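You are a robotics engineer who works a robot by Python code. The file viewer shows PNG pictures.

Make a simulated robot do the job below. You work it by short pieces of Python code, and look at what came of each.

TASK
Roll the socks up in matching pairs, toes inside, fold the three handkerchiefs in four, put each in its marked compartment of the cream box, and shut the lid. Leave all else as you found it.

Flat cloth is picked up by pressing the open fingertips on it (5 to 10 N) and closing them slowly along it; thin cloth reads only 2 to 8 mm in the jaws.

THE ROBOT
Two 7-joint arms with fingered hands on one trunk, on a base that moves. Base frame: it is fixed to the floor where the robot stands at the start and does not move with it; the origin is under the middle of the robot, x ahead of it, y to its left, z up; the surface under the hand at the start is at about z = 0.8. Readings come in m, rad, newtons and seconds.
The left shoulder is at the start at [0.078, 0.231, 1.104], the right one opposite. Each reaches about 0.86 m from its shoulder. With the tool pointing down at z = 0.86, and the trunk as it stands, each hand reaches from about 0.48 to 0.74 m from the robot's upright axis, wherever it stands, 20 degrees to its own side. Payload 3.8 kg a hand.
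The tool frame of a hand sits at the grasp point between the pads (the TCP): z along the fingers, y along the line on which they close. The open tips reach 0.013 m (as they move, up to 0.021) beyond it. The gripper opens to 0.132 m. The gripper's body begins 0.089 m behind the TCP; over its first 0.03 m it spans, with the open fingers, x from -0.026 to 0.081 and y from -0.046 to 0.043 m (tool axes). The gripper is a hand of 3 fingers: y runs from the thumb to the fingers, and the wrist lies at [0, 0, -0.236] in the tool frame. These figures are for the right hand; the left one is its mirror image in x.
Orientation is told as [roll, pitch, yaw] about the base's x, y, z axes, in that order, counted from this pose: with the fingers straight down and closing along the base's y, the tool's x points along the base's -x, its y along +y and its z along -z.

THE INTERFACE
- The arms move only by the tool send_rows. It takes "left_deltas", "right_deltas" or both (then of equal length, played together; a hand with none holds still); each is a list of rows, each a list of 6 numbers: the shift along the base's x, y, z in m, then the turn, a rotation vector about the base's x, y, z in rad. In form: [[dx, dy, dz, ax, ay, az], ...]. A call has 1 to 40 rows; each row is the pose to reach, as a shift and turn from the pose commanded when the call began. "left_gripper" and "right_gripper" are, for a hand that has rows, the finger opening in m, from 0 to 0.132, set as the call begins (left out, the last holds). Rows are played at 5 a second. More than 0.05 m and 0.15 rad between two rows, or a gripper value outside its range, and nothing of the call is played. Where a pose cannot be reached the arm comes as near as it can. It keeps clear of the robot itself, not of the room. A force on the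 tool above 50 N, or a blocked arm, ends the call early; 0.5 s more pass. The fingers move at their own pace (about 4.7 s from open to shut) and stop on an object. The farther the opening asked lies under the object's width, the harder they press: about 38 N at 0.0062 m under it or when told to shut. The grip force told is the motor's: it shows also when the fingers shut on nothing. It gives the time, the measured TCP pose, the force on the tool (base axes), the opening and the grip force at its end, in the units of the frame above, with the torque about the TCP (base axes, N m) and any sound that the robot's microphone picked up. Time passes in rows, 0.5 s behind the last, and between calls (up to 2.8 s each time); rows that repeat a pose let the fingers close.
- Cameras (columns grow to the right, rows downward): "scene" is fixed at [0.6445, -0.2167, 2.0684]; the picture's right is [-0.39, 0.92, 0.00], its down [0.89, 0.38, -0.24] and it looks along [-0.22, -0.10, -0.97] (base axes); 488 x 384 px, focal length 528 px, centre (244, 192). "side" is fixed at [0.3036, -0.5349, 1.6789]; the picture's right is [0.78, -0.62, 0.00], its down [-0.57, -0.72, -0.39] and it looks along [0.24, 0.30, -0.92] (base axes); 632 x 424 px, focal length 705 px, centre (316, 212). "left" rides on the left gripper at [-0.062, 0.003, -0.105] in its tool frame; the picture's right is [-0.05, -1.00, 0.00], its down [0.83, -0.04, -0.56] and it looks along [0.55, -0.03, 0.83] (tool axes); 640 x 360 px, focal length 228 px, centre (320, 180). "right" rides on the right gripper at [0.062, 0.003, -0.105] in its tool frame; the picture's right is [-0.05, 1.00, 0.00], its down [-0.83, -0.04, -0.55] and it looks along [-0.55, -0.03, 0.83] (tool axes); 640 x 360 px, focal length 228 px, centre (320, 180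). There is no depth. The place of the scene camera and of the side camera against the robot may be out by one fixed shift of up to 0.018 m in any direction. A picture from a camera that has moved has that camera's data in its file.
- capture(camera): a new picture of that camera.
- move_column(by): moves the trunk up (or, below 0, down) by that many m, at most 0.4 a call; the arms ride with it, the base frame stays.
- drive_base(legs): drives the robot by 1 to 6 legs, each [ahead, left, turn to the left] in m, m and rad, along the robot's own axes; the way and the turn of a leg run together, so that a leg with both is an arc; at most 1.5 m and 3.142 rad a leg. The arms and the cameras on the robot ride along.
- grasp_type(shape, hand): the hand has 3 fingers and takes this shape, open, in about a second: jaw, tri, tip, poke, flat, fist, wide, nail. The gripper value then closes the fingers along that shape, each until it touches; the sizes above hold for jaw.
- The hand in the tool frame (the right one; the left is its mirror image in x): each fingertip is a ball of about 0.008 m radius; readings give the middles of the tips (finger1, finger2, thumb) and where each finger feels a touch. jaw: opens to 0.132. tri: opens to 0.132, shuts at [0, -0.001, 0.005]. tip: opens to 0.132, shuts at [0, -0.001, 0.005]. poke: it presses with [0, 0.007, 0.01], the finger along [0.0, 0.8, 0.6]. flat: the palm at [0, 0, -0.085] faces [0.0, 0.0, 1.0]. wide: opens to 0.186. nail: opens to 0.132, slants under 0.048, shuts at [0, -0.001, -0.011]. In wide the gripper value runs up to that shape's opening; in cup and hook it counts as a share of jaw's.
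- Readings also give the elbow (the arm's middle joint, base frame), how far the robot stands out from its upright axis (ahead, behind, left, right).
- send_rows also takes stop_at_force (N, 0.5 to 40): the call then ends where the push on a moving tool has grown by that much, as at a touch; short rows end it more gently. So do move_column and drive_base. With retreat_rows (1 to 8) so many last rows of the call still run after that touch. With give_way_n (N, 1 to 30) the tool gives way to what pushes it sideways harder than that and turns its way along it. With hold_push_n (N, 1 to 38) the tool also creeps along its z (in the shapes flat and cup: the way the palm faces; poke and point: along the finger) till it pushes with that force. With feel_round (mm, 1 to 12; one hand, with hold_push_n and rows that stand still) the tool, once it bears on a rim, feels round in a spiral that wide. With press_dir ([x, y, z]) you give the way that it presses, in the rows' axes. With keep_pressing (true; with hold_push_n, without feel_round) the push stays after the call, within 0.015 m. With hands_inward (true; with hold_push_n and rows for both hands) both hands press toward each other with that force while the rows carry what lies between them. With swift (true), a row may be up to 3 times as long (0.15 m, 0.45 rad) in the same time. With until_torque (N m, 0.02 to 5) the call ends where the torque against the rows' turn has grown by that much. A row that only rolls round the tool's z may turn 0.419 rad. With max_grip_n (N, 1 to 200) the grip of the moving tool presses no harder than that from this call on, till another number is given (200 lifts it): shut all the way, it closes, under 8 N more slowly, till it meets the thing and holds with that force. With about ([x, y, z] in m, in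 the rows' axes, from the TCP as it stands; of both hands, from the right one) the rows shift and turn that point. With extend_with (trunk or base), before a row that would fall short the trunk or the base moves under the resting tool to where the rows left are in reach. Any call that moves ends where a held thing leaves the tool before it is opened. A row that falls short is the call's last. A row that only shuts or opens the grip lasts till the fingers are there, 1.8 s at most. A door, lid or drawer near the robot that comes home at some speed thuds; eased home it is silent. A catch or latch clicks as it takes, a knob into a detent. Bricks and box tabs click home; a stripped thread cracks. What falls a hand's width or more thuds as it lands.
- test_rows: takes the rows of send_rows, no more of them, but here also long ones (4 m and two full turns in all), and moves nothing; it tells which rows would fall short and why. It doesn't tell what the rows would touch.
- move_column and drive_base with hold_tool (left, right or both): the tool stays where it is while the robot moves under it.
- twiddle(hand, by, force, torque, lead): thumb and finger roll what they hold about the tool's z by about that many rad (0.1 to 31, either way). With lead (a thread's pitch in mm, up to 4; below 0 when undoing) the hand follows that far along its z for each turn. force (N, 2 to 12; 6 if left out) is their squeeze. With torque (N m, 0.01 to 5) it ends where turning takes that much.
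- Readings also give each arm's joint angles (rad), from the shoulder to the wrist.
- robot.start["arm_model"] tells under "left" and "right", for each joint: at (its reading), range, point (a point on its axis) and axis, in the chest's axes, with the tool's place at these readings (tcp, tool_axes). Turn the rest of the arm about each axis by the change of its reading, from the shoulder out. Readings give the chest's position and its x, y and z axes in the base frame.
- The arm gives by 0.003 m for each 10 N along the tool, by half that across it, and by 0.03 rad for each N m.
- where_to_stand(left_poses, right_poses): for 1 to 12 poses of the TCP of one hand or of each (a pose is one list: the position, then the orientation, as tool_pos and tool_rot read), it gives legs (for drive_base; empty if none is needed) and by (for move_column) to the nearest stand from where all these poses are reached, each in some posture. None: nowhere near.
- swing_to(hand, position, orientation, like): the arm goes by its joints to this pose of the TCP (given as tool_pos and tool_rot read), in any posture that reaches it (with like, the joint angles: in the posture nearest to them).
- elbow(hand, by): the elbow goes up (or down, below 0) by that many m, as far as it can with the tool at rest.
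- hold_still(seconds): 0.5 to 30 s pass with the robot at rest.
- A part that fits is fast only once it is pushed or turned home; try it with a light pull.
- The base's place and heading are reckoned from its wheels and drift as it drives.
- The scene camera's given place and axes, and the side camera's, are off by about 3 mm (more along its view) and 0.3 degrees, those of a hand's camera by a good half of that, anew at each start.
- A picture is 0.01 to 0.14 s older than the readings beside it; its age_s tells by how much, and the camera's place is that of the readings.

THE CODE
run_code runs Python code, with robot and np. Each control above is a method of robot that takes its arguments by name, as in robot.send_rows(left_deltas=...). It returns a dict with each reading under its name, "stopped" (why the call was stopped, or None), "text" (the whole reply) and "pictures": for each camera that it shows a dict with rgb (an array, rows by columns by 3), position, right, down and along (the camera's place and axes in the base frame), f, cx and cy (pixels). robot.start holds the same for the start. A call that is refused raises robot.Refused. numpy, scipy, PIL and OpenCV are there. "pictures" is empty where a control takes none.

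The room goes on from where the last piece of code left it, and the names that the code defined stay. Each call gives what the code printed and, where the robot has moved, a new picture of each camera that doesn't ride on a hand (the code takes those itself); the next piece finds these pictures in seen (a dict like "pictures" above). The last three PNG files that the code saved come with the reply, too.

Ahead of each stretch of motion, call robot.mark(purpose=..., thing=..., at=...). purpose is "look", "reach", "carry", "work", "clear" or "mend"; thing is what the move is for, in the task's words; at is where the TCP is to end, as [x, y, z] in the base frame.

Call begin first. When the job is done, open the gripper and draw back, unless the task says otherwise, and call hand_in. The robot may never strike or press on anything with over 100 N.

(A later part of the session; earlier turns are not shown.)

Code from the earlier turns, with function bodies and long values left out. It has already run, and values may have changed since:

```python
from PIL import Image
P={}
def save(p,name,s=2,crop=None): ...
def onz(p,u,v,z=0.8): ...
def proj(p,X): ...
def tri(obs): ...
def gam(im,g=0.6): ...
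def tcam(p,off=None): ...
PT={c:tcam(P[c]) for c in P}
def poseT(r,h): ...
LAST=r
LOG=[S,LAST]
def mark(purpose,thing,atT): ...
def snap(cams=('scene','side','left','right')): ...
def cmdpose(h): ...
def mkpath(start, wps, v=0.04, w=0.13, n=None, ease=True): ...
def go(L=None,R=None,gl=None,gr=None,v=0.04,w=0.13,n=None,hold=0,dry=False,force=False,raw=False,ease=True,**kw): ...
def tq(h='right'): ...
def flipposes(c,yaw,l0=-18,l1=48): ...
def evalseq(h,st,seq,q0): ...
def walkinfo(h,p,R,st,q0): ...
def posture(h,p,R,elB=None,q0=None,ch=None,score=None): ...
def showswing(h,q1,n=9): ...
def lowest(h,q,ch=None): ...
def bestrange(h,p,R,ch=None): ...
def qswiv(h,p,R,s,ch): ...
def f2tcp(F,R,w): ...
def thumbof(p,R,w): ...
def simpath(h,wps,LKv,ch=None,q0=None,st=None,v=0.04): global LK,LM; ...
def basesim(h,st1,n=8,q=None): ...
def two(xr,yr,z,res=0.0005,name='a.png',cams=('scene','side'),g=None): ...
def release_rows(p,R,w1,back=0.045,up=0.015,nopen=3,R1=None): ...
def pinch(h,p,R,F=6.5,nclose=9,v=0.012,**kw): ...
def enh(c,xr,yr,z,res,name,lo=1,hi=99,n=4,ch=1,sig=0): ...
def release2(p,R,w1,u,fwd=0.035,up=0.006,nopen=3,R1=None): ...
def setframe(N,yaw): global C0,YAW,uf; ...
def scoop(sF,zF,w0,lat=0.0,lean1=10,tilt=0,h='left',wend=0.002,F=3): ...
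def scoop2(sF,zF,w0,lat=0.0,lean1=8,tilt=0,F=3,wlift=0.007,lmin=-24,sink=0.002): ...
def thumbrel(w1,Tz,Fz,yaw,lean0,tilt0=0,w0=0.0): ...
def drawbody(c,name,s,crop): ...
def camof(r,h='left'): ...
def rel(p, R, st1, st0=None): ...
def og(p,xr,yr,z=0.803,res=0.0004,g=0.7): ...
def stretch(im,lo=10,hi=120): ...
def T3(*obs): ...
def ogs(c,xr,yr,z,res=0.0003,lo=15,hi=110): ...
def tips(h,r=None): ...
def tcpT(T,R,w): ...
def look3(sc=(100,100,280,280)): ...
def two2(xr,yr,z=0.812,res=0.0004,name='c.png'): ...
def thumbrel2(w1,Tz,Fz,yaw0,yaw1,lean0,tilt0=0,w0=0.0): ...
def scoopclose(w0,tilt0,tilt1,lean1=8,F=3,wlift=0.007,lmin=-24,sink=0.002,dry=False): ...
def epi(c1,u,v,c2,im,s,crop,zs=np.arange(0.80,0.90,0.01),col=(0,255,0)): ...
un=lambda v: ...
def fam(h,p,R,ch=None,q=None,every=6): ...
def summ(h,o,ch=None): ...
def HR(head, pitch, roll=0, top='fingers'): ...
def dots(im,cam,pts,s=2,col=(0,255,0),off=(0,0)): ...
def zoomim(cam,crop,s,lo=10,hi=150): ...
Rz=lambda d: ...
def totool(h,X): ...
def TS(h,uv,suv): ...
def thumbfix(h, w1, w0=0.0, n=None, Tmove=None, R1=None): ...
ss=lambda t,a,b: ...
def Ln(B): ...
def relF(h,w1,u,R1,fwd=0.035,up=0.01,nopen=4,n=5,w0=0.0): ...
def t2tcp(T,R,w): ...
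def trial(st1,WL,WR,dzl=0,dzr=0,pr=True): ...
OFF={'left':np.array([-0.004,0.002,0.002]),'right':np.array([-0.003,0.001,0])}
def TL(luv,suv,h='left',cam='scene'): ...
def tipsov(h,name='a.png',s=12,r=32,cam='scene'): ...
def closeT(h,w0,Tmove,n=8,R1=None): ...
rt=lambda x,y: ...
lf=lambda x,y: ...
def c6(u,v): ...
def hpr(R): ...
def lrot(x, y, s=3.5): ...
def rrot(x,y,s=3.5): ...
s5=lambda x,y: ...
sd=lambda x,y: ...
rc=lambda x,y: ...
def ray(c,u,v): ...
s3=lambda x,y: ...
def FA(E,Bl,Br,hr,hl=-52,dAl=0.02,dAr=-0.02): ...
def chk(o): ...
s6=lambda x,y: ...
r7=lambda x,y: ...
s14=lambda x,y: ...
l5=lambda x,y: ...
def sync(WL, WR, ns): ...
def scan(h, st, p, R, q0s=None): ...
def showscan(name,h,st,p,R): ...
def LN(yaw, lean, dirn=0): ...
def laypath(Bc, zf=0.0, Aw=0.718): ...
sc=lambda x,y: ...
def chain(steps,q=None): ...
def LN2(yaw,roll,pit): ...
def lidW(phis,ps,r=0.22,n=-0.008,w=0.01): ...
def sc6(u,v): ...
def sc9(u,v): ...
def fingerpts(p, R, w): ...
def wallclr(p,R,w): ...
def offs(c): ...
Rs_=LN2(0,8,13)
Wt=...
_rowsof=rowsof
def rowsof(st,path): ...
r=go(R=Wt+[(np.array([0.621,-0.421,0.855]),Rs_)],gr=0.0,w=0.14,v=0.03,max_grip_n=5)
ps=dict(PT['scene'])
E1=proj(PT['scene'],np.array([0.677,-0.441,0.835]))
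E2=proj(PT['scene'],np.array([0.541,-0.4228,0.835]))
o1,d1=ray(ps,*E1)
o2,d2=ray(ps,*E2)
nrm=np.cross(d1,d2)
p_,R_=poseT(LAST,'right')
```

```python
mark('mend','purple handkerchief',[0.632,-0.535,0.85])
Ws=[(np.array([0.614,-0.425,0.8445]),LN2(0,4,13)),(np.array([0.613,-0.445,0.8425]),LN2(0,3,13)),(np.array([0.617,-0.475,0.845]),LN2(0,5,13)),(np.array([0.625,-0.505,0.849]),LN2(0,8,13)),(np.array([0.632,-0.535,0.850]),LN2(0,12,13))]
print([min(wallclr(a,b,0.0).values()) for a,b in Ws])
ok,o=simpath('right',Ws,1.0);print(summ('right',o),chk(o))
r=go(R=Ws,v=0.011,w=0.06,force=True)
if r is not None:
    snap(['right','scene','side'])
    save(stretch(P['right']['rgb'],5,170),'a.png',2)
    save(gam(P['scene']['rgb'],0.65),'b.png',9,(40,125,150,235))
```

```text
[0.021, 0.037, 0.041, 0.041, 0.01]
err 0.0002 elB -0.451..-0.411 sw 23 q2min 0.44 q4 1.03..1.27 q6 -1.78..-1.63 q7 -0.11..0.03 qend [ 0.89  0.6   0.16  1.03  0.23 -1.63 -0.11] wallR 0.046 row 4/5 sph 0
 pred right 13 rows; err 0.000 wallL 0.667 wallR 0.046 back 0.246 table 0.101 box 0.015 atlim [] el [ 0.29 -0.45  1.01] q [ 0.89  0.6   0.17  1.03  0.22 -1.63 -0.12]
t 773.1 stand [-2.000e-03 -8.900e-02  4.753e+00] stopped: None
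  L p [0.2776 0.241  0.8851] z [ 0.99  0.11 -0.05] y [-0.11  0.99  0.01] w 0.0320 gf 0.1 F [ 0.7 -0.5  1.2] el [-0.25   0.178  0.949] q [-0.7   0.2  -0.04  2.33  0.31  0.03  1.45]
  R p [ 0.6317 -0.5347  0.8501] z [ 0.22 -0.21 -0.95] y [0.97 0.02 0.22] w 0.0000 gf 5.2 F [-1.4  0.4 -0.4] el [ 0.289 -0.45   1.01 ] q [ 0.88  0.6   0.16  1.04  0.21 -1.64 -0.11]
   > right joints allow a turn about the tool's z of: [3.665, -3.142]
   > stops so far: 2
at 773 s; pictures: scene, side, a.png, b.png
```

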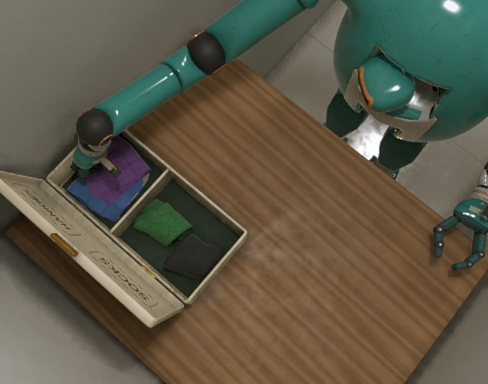

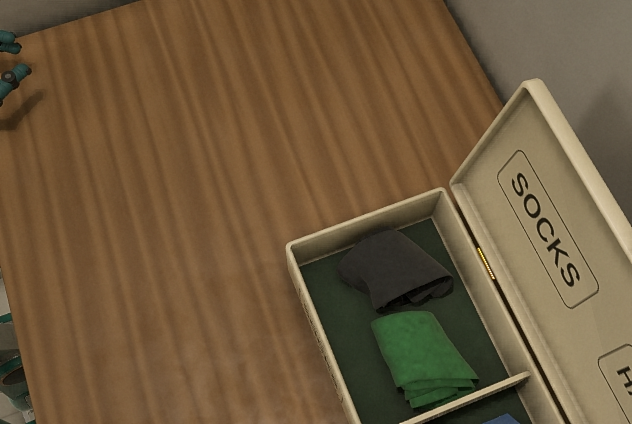

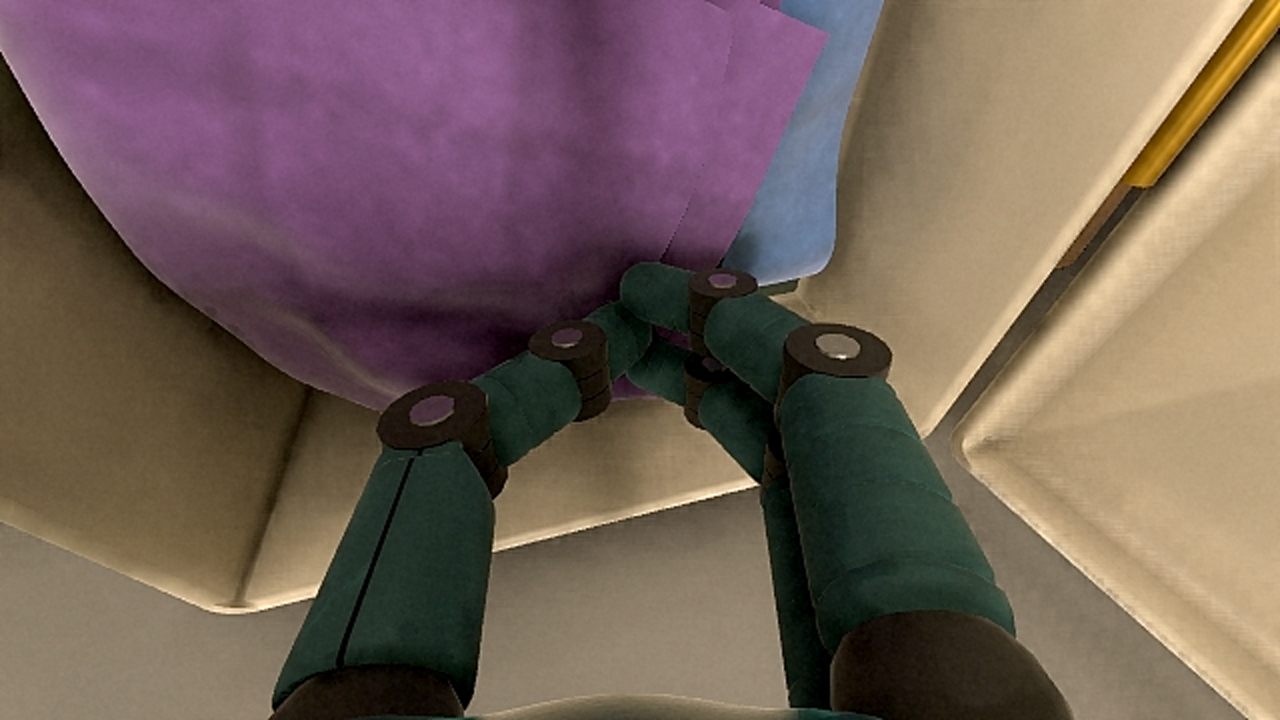

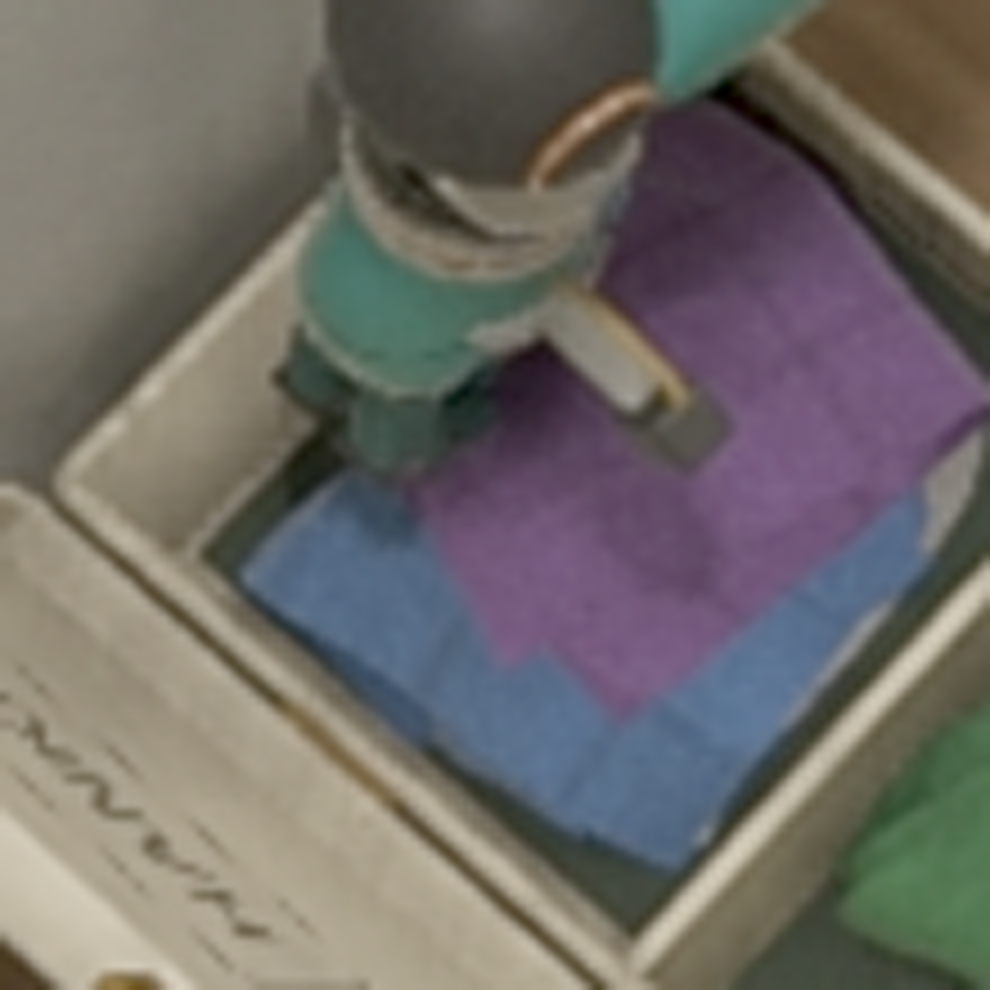

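```python
mark('clear','purple handkerchief',[0.615,-0.43,0.96])
Wu=[(np.array([0.631,-0.528,0.885]),LN2(0,11,17)),(np.array([0.622,-0.48,0.935]),LN2(0,8,27)),(np.array([0.62,-0.42,0.975]),LN2(0,4,36))]
r=go(R=Wu,v=0.03)
def avgcam(c,n=6):
    p=dict(robot.capture(camera=c)['pictures'][c]);p['rgb']=np.mean([p['rgb']]+[robot.capture(camera=c)['pictures'][c]['rgb'] for _ in range(n-1)],0).astype(np.uint8);P[c]=p;PT[c]=tcam(p)
if r is not None:
    snap(['right','side']);avgcam('scene')
    save(stretch(P['right']['rgb'],5,170),'a.png',2)
    save(gam(P['scene']['rgb'],0.65),'b.png',8,(40,110,170,235))
    Image.fromarray(ogs('scene',(0.50,0.78),(-0.62,-0.36),0.83,0.0003,10,130)).save('c.png')
```

```text
pred right 7 rows; err 0.000 wallL 0.676 wallR 0.047 back 0.248 table 0.091 box 0.034 atlim [] el [ 0.262 -0.426  0.963] q [ 0.76  0.46  0.24  1.74  0.26 -1.79  0.07]
t 774.9 stand [-2.000e-03 -8.900e-02  4.753e+00] stopped: None
  L p [0.2777 0.241  0.8851] z [ 0.99  0.11 -0.05] y [-0.11  0.99  0.01] w 0.0320 gf 0.1 F [ 0.7 -0.4  1.1] el [-0.25   0.178  0.949] q [-0.7   0.2  -0.04  2.33  0.31  0.03  1.45]
  R p [ 0.6193 -0.4197  0.9751] z [ 0.59 -0.06 -0.81] y [0.81 0.02 0.59] w 0.0000 gf 3.2 F [-1.6  0.1 -0.6] el [ 0.261 -0.428  0.963] q [ 0.76  0.47  0.24  1.74  0.27 -1.78  0.07]
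   > right joints allow a turn about the tool's z of: [4.538, -3.84]
   > stops so far: 2
at 776 s; pictures: scene, side, a.png, b.png, c.png
```

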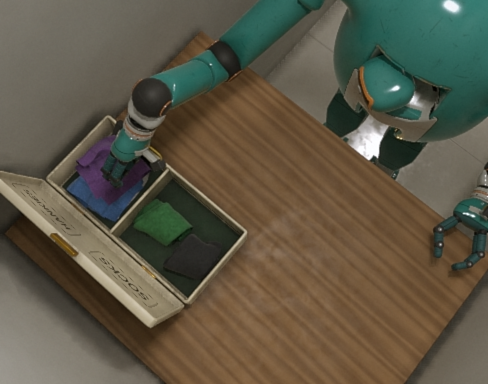

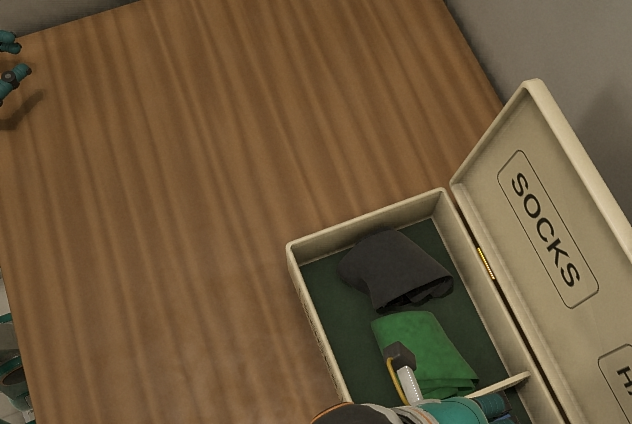

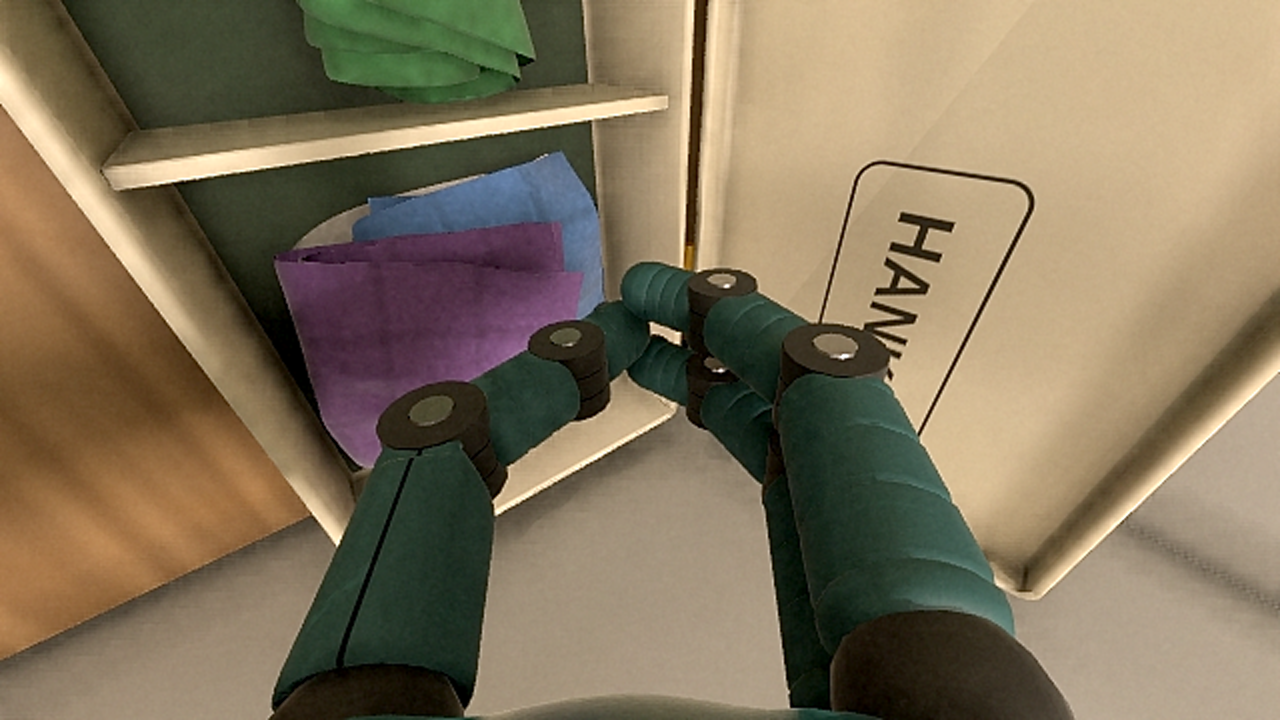

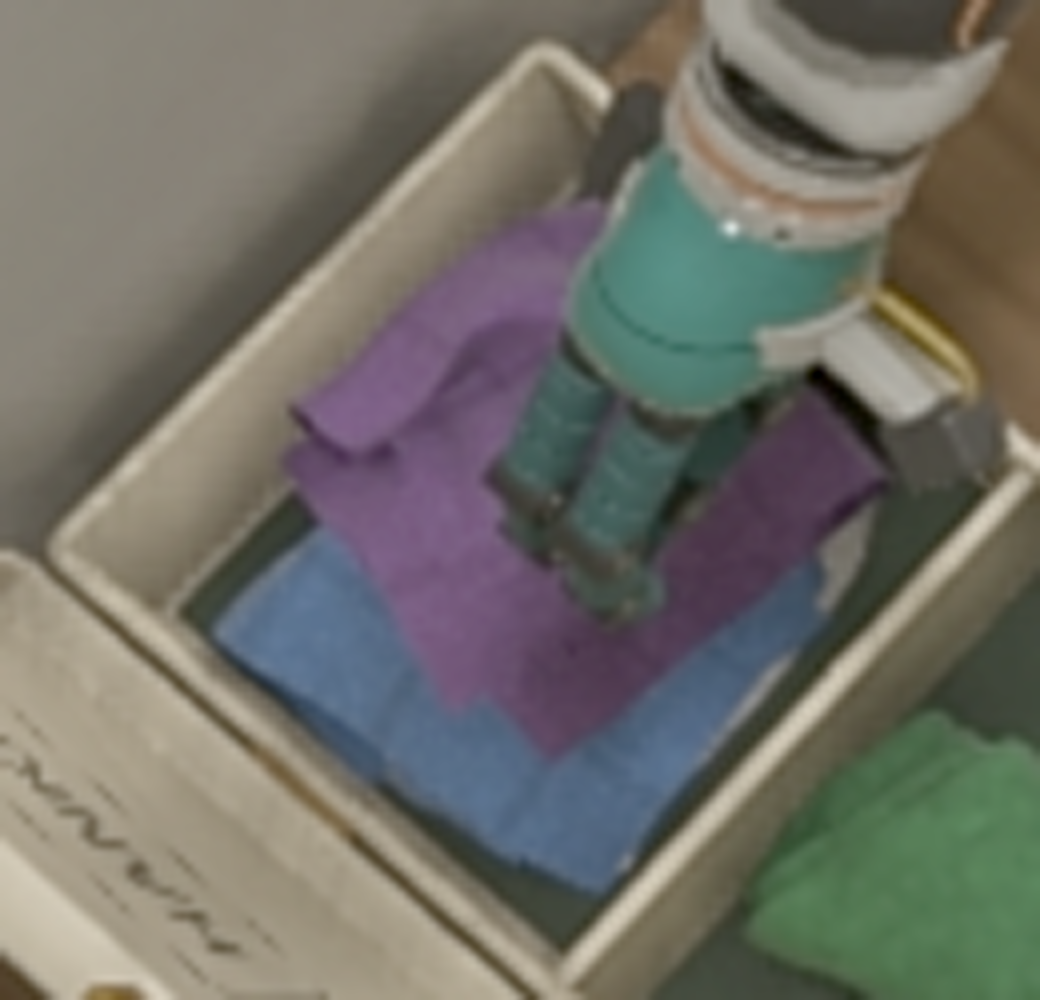

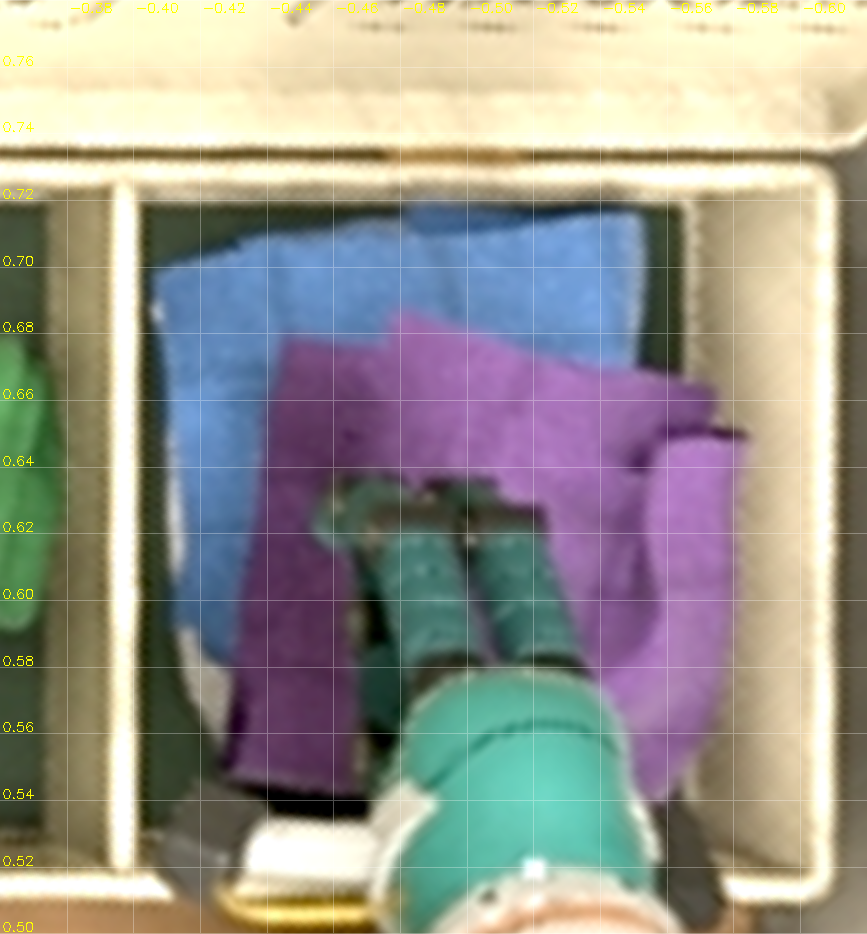

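```python
def handcam(p,R):
    return dict(position=p+R@np.array([0.062,0.003,-0.105]),right=R@np.array([-0.05,1.0,0.0]),down=R@np.array([-0.83,-0.04,-0.55]),along=R@np.array([-0.55,-0.03,0.83]),f=228,cx=320,cy=180)
lg=[l for l in LOG if abs(l['t']-773.1)<0.05][0];hc=handcam(*poseT(lg,'right'))
for nm,px in [('top layer edge a',(730,30)),('top edge b',(700,160)),('top edge c',(665,258)),('top corner',(730,12)),('2nd corner',(826,35)),('2nd edge',(780,150)),('2nd edge b',(735,250)),('blue',(880,5))]:
    print(nm,[onz(hc,px[0]/2,px[1]/2,z).round(3).tolist() for z in (0.822,0.83)])
for nm,px in [('bottom half corner',(560,222)),('2nd corner',(583,273)),('near left',(275,260))]:
    print(nm,[onz(PT['right'],px[0]/2,px[1]/2,z).round(3).tolist() for z in (0.822,0.83)])
ps=dict(PT['scene']);ps['position']=np.array(PT['scene']['position'])+OFF['right']
sc8=lambda u,v:(40+u/8,110+v/8)
print(tri([(ps,)+sc8(553,760),(PT['right'],560/2,222/2)]))
print(tri([(ps,)+sc8(455,712),(PT['right'],583/2,273/2),(hc,826/2,35/2)]))
save(gam(P['right']['rgb'],0.55),'a.png',6,(125,60,325,240))
```

```text
top layer edge a [[0.661, -0.474, 0.822], [0.657, -0.472, 0.83]]
top edge b [[0.655, -0.502, 0.822], [0.653, -0.498, 0.83]]
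top edge c [[0.646, -0.531, 0.822], [0.644, -0.525, 0.83]]
top corner [[0.66, -0.471, 0.822], [0.657, -0.469, 0.83]]
2nd corner [[0.685, -0.477, 0.822], [0.68, -0.475, 0.83]]
2nd edge [[0.678, -0.502, 0.822], [0.674, -0.499, 0.83]]
2nd edge b [[0.669, -0.532, 0.822], [0.665, -0.526, 0.83]]
blue [[0.697, -0.472, 0.822], [0.691, -0.47, 0.83]]
bottom half corner [[0.674, -0.447, 0.822], [0.67, -0.443, 0.83]]
2nd corner [[0.684, -0.482, 0.822], [0.68, -0.478, 0.83]]
near left [[0.541, -0.43, 0.822], [0.542, -0.427, 0.83]]
(array([ 0.67099433, -0.44323205,  0.82734548]), [array([-0.3, -0.3]), array([-0.2, -1. ])])
(array([ 0.67887053, -0.47456773,  0.83242842]), [array([-0.3, -0.5]), array([-0.3, -1.4]), array([1.1, 0.6])])
at 776 s; pictures: a.png
```

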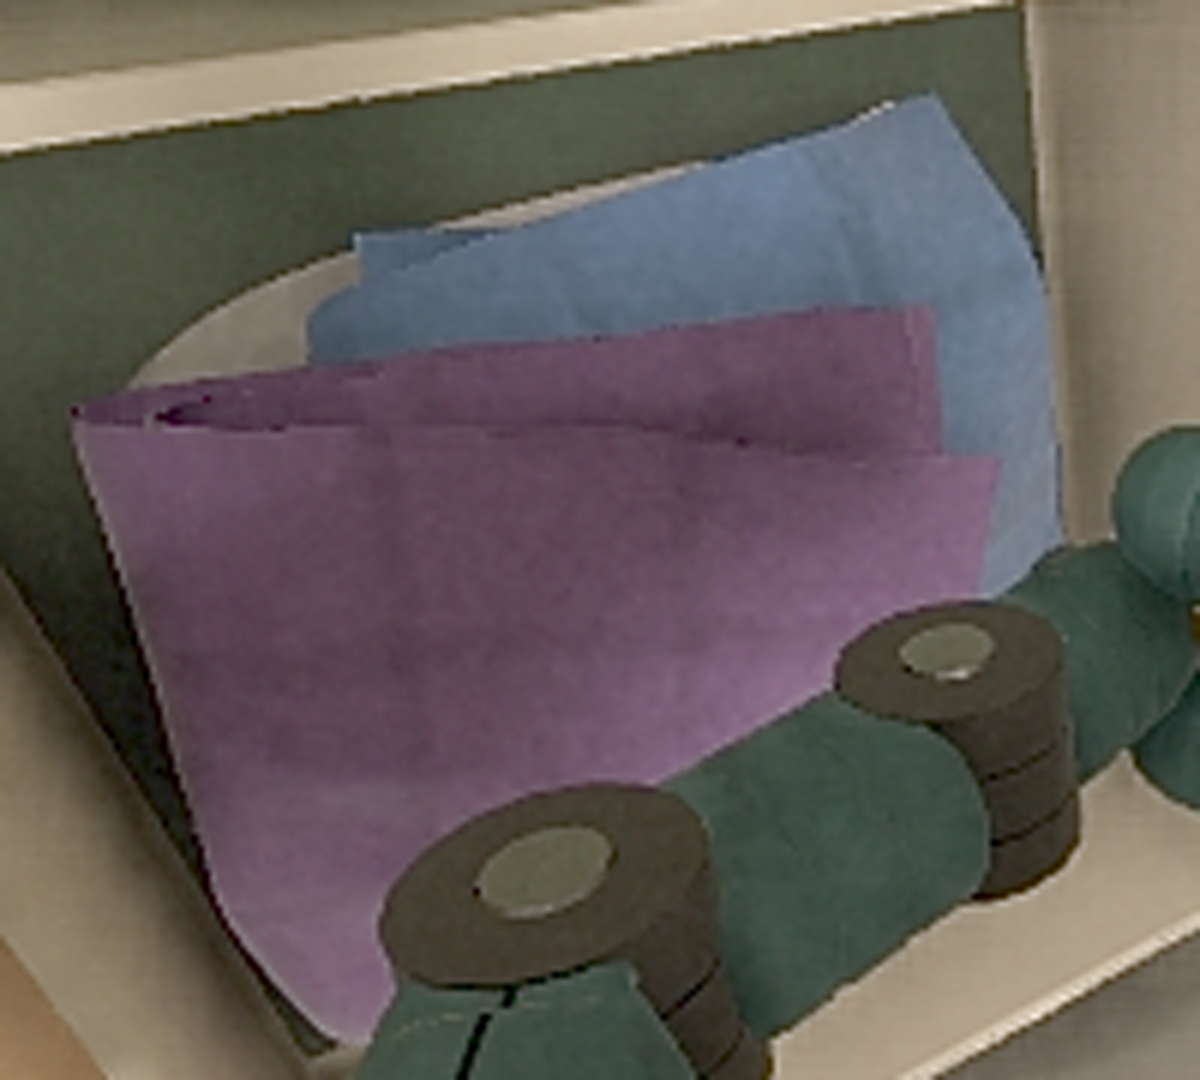

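```python
Rd=LN2(-12,-2,15)
Kd=np.array([0.649,-0.511,0.8375])
print([ (Kd+Rd@np.array(t)).round(4) for t in LAST['right_fingertips']],wallclr(Kd,Rd,0))
mark('mend','purple handkerchief',[0.65,-0.478,0.8375])
Wm=[(np.array([0.635,-0.48,0.92]),LN2(-7,1,25)),(np.array([0.648,-0.509,0.868]),LN2(-12,-1,17)),(Kd+[0,0,0.008],Rd)]
ok,o=simpath('right',Wm,1.0);print(summ('right',o),chk(o))
st_=cmdpose('right');pth=mkpath(st_,Wm,0.03)+[(Kd+[0,0,0.002],Rd),(Kd,Rd),(Kd+[0.0003,0.004,0],Rd),(Kd+[0.0006,0.01,0],Rd),(Kd+[0.001,0.015,0],Rd)]
res=go(R=pth,raw=True,dry=True)
```

```text
[array([ 0.6578, -0.5001,  0.8345]), array([ 0.6513, -0.5237,  0.8334]), array([ 0.6449, -0.5097,  0.8323])] {'near': 0.072, 'far': 0.033, 'right': 0.029, 'div': 0.112}
err 0.0002 elB -0.445..-0.433 sw 15 q2min 0.49 q4 0.92..1.68 q6 -1.78..-1.58 q7 0.02..0.07 qend [ 0.94  0.57  0.28  0.92  0.3  -1.58  0.02] wallR 0.044 row 5/6 sph 3
 pred right 12 rows; err 0.000 wallL 0.678 wallR 0.044 back 0.232 table 0.095 box 0.009 atlim [] el [ 0.3   -0.431  1.013] q [ 0.93  0.54  0.29  0.94  0.27 -1.58  0.03]
at 777 s; pictures: scene, side
```

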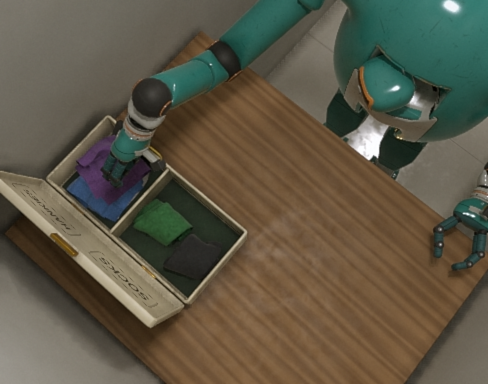

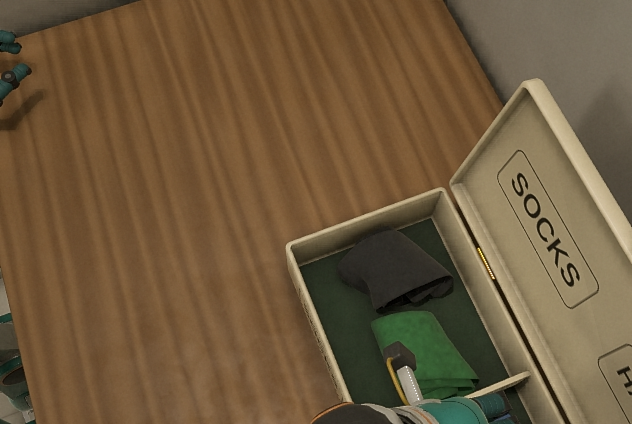

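```python
r=go(R=pth,raw=True)
def lookH():
    snap(['right']);avgcam('scene',4)
    save(gam(P['right']['rgb'],0.6),'a.png',2)
    save(gam(P['scene']['rgb'],0.65),'b.png',8,(40,110,170,235))
    Image.fromarray(np.vstack([ogs('scene',(0.52,0.74),(-0.60,-0.38),0.83,0.0004,10,130),ogs('right',(0.52,0.74),(-0.60,-0.38),0.83,0.0004,5,170)])).save('c.png')
if r is not None: lookH();print(tips('right'))
```

```text
pred right 12 rows; err 0.000 wallL 0.678 wallR 0.044 back 0.232 table 0.095 box 0.009 atlim [] el [ 0.3   -0.431  1.013] q [ 0.93  0.54  0.29  0.94  0.27 -1.58  0.03]
t 782.4 stand [-2.000e-03 -8.900e-02  4.753e+00] stopped: None
  L p [0.2776 0.241  0.8851] z [ 0.99  0.11 -0.05] y [-0.11  0.99  0.01] w 0.0320 gf 0.0 F [ 0.9 -0.6  1. ] el [-0.25   0.178  0.949] q [-0.7   0.2  -0.04  2.33  0.31  0.03  1.45]
  R p [ 0.6495 -0.4957  0.8374] z [ 0.26 -0.03 -0.97] y [ 0.94 -0.2   0.26] w 0.0000 gf 5.0 F [-1.   0.4 -0.2] el [ 0.299 -0.432  1.012] q [ 0.93  0.54  0.28  0.95  0.27 -1.58  0.04]
   > right joints allow a turn about the tool's z of: [3.491, -3.316]
   > stops so far: 2
['right_fingertips: [[0.0119, 0.0039, 0.0047], [-0.0119, 0.0027, 0.0049], [-0.0001, -0.0037, 0.0037]]']
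at 783 s; pictures: scene, side, a.png, b.png, c.png
```

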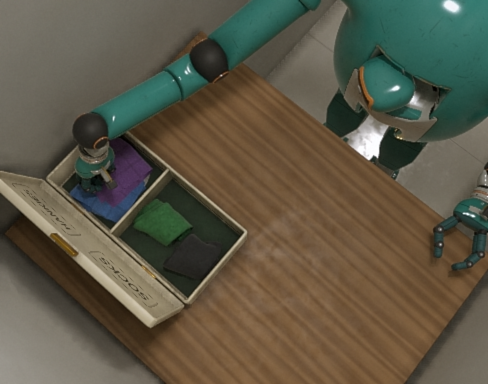

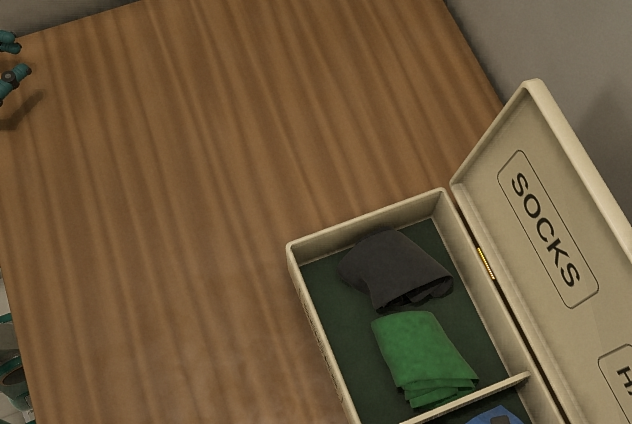

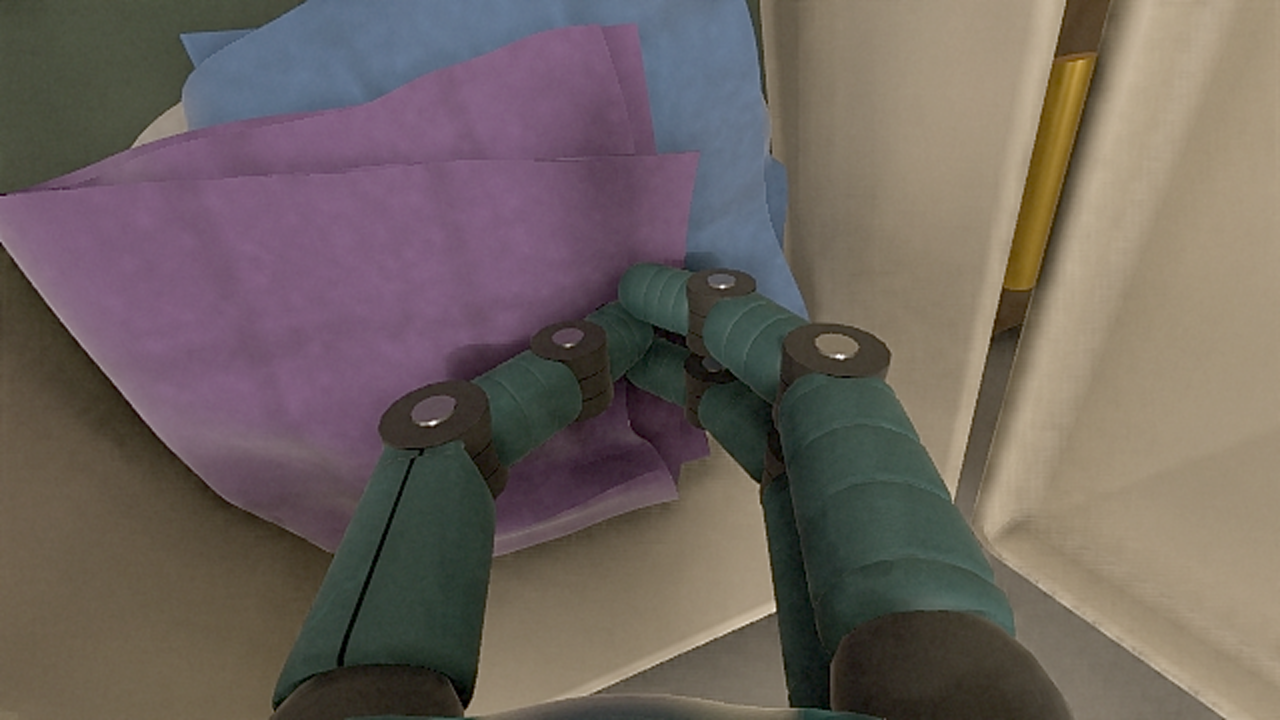

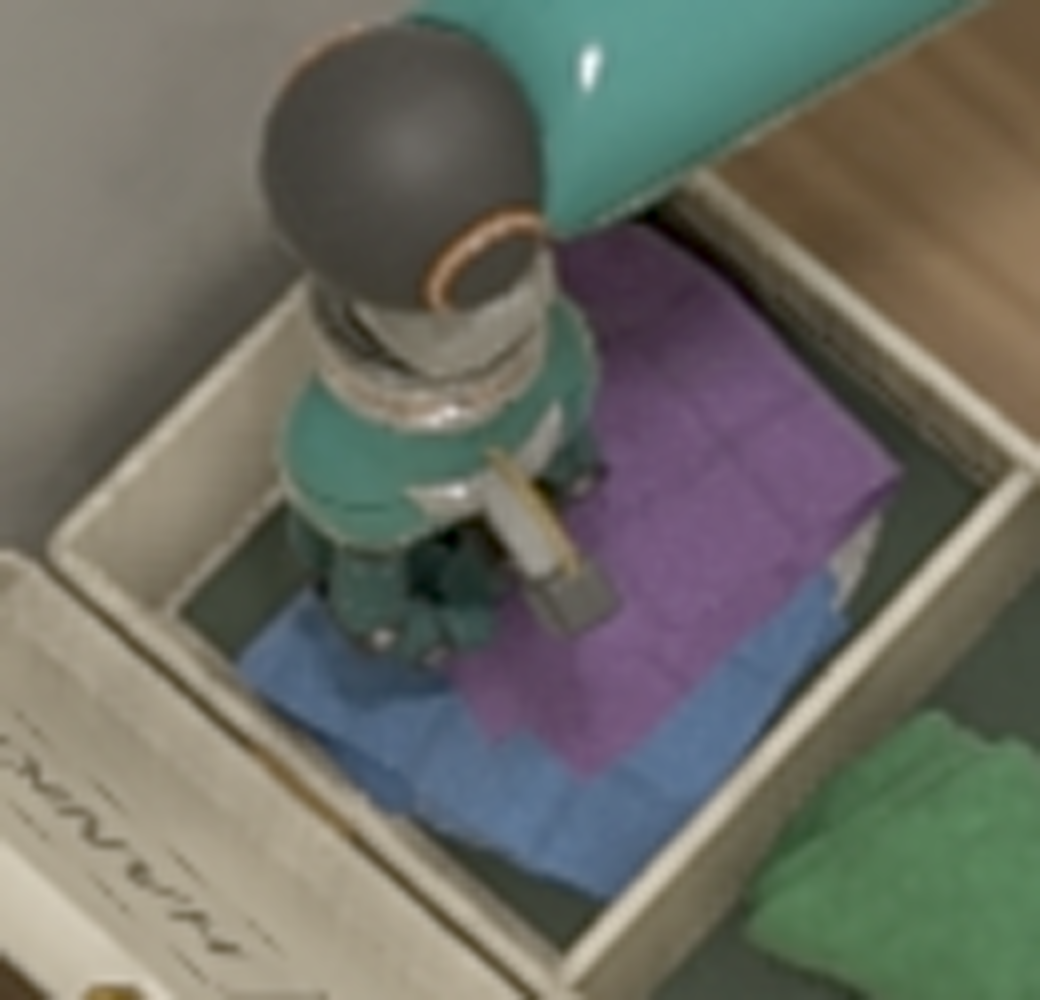

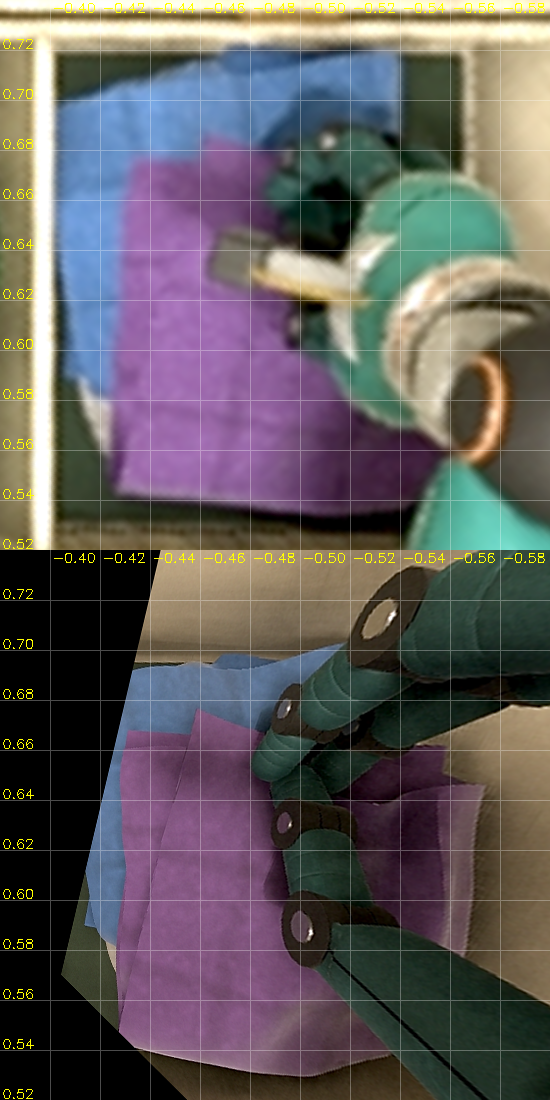

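```python
p_,R_=cmdpose('right')
pth=[(p_+np.array(d),Rd) for d in ([0,0.0005,0.002],[0,0.002,0.0032],[0,0.005,0.0034],[0,0.009,0.0034],[0,0.012,0.0034])]
r=go(R=pth,raw=True)
if r is not None: lookH()
```

```text
pred right 5 rows; err 0.000 wallL 0.676 wallR 0.060 back 0.232 table 0.097 box 0.011 atlim [] el [ 0.3   -0.427  1.009] q [ 0.93  0.52  0.28  0.98  0.27 -1.6   0.06]
t 787.2 stand [-2.000e-03 -8.900e-02  4.753e+00] stopped: None
  L p [0.2777 0.241  0.8851] z [ 0.99  0.11 -0.05] y [-0.11  0.99  0.01] w 0.0320 gf 0.1 F [ 0.9 -0.5  1.1] el [-0.25   0.178  0.949] q [-0.7   0.2  -0.04  2.33  0.31  0.03  1.45]
  R p [ 0.6494 -0.4835  0.841 ] z [ 0.26 -0.02 -0.97] y [ 0.94 -0.21  0.26] w 0.0000 gf 4.9 F [-1.  -0.  -0.3] el [ 0.299 -0.428  1.009] q [ 0.93  0.52  0.28  0.98  0.27 -1.6   0.06]
   > right joints allow a turn about the tool's z of: [3.491, -3.316]
   > stops so far: 2
at 788 s; pictures: scene, side, a.png, b.png, c.png
```

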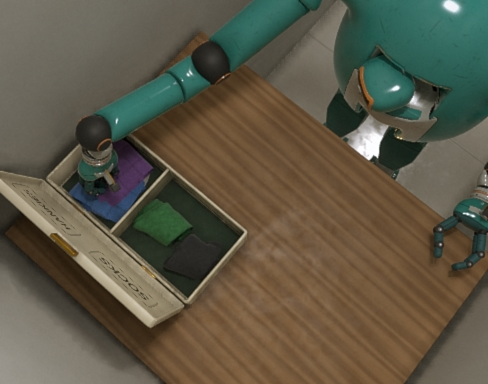

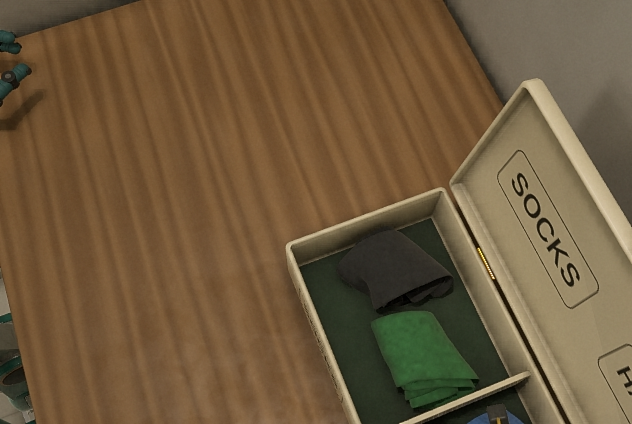

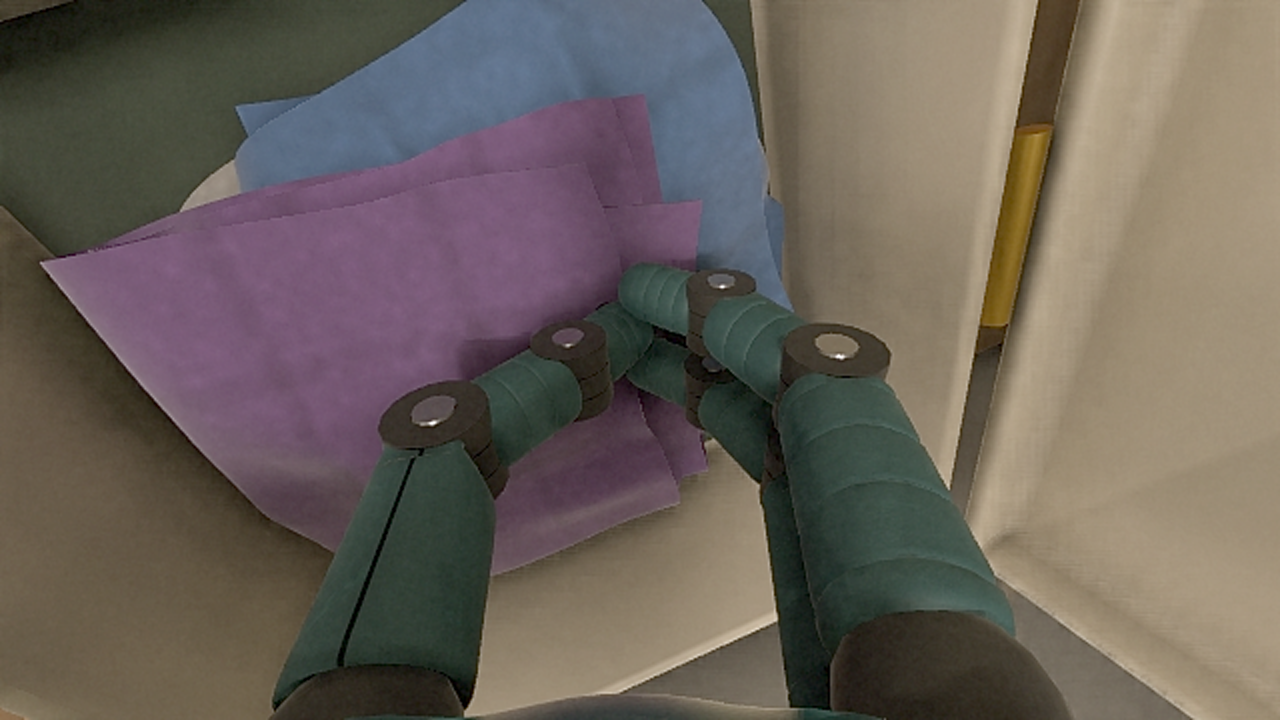

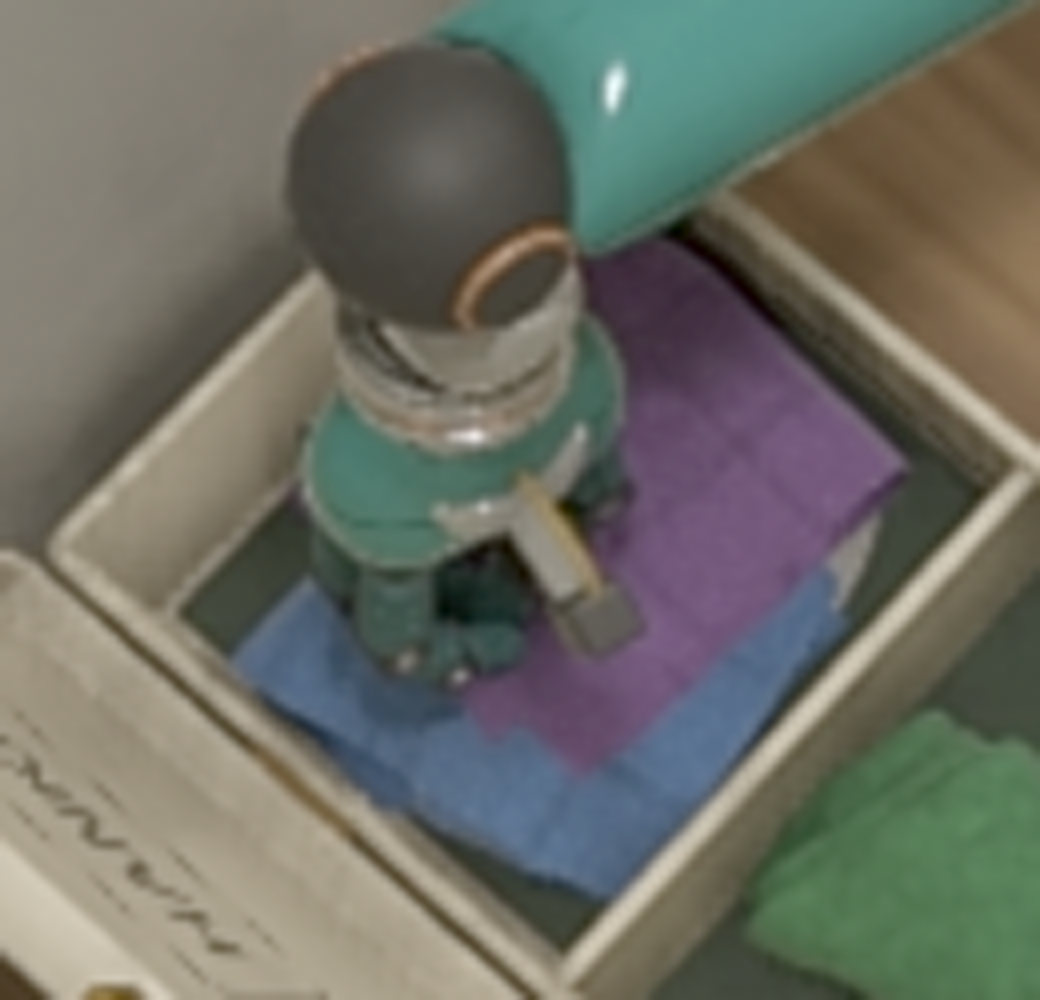

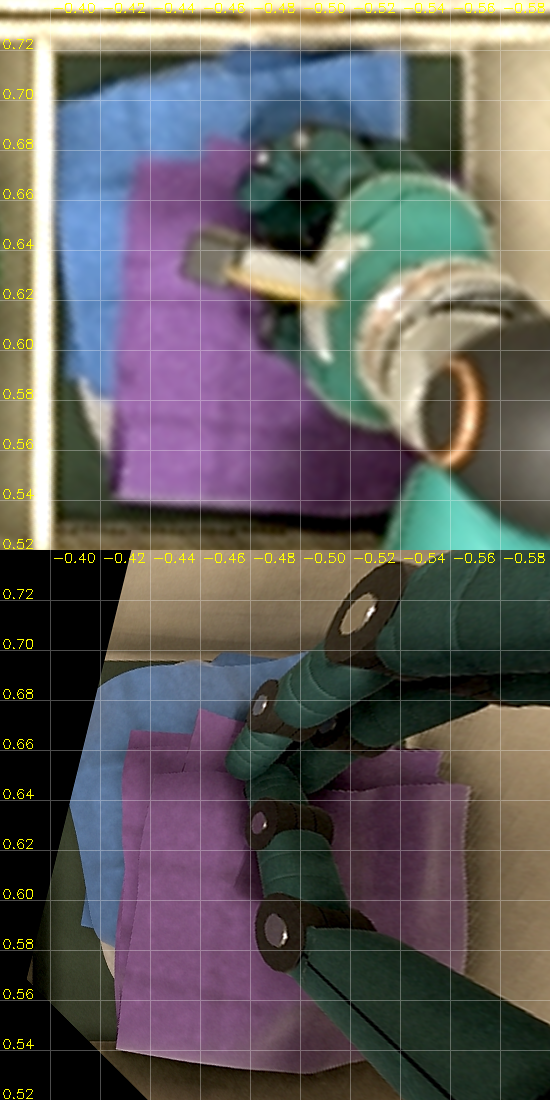

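```python
mark('reach','lid of the cream box',[0.775,-0.357,1.105])
Wl0=[(np.array([0.648,-0.481,0.875]),LN2(-10,-1,19)),(np.array([0.648,-0.45,0.95]),LN2(-5,0,33)),(np.array([0.675,-0.39,1.06]),HR(0,48)),(np.array([0.725,-0.358,1.135]),HR(0,52))]
st_=cmdpose('right');pth=[(st_[0]+[0,0,0.005],st_[1])]+mkpath((st_[0]+[0,0,0.005],st_[1]),Wl0,0.035)
r=go(R=pth,raw=True,gr=0.045)
if r is not None:
    snap(['right','side']);avgcam('scene',4)
    save(gam(P['right']['rgb'],0.7),'a.png',2)
    save(gam(P['scene']['rgb'],0.65),'b.png',5,(20,100,260,320))
```

```text
pred right 12 rows; err 0.000 wallL 0.631 wallR 0.070 back 0.215 table 0.103 box 0.017 atlim [] el [ 0.34  -0.385  1.059] q [ 1.15  0.47  0.19  1.46  0.22 -1.6   0.11]
t 791.7 stand [-2.000e-03 -8.900e-02  4.753e+00] stopped: None
  L p [0.2777 0.241  0.8849] z [ 0.99  0.11 -0.05] y [-0.11  0.99  0.01] w 0.0320 gf 0.1 F [ 0.9 -0.2  0.9] el [-0.25   0.178  0.949] q [-0.7   0.2  -0.04  2.33  0.31  0.03  1.45]
  R p [ 0.725  -0.3583  1.1356] z [ 0.79 -0.   -0.62] y [0.62 0.   0.79] w 0.0442 gf 0.1 F [-2.1  0.3 -0.6] el [ 0.34  -0.384  1.06 ] q [ 1.15  0.46  0.2   1.46  0.22 -1.6   0.1 ]
   > right joints allow a turn about the tool's z of: [4.014, -3.84]
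   > stops so far: 2
at 792 s; pictures: scene, side, a.png, b.png
```

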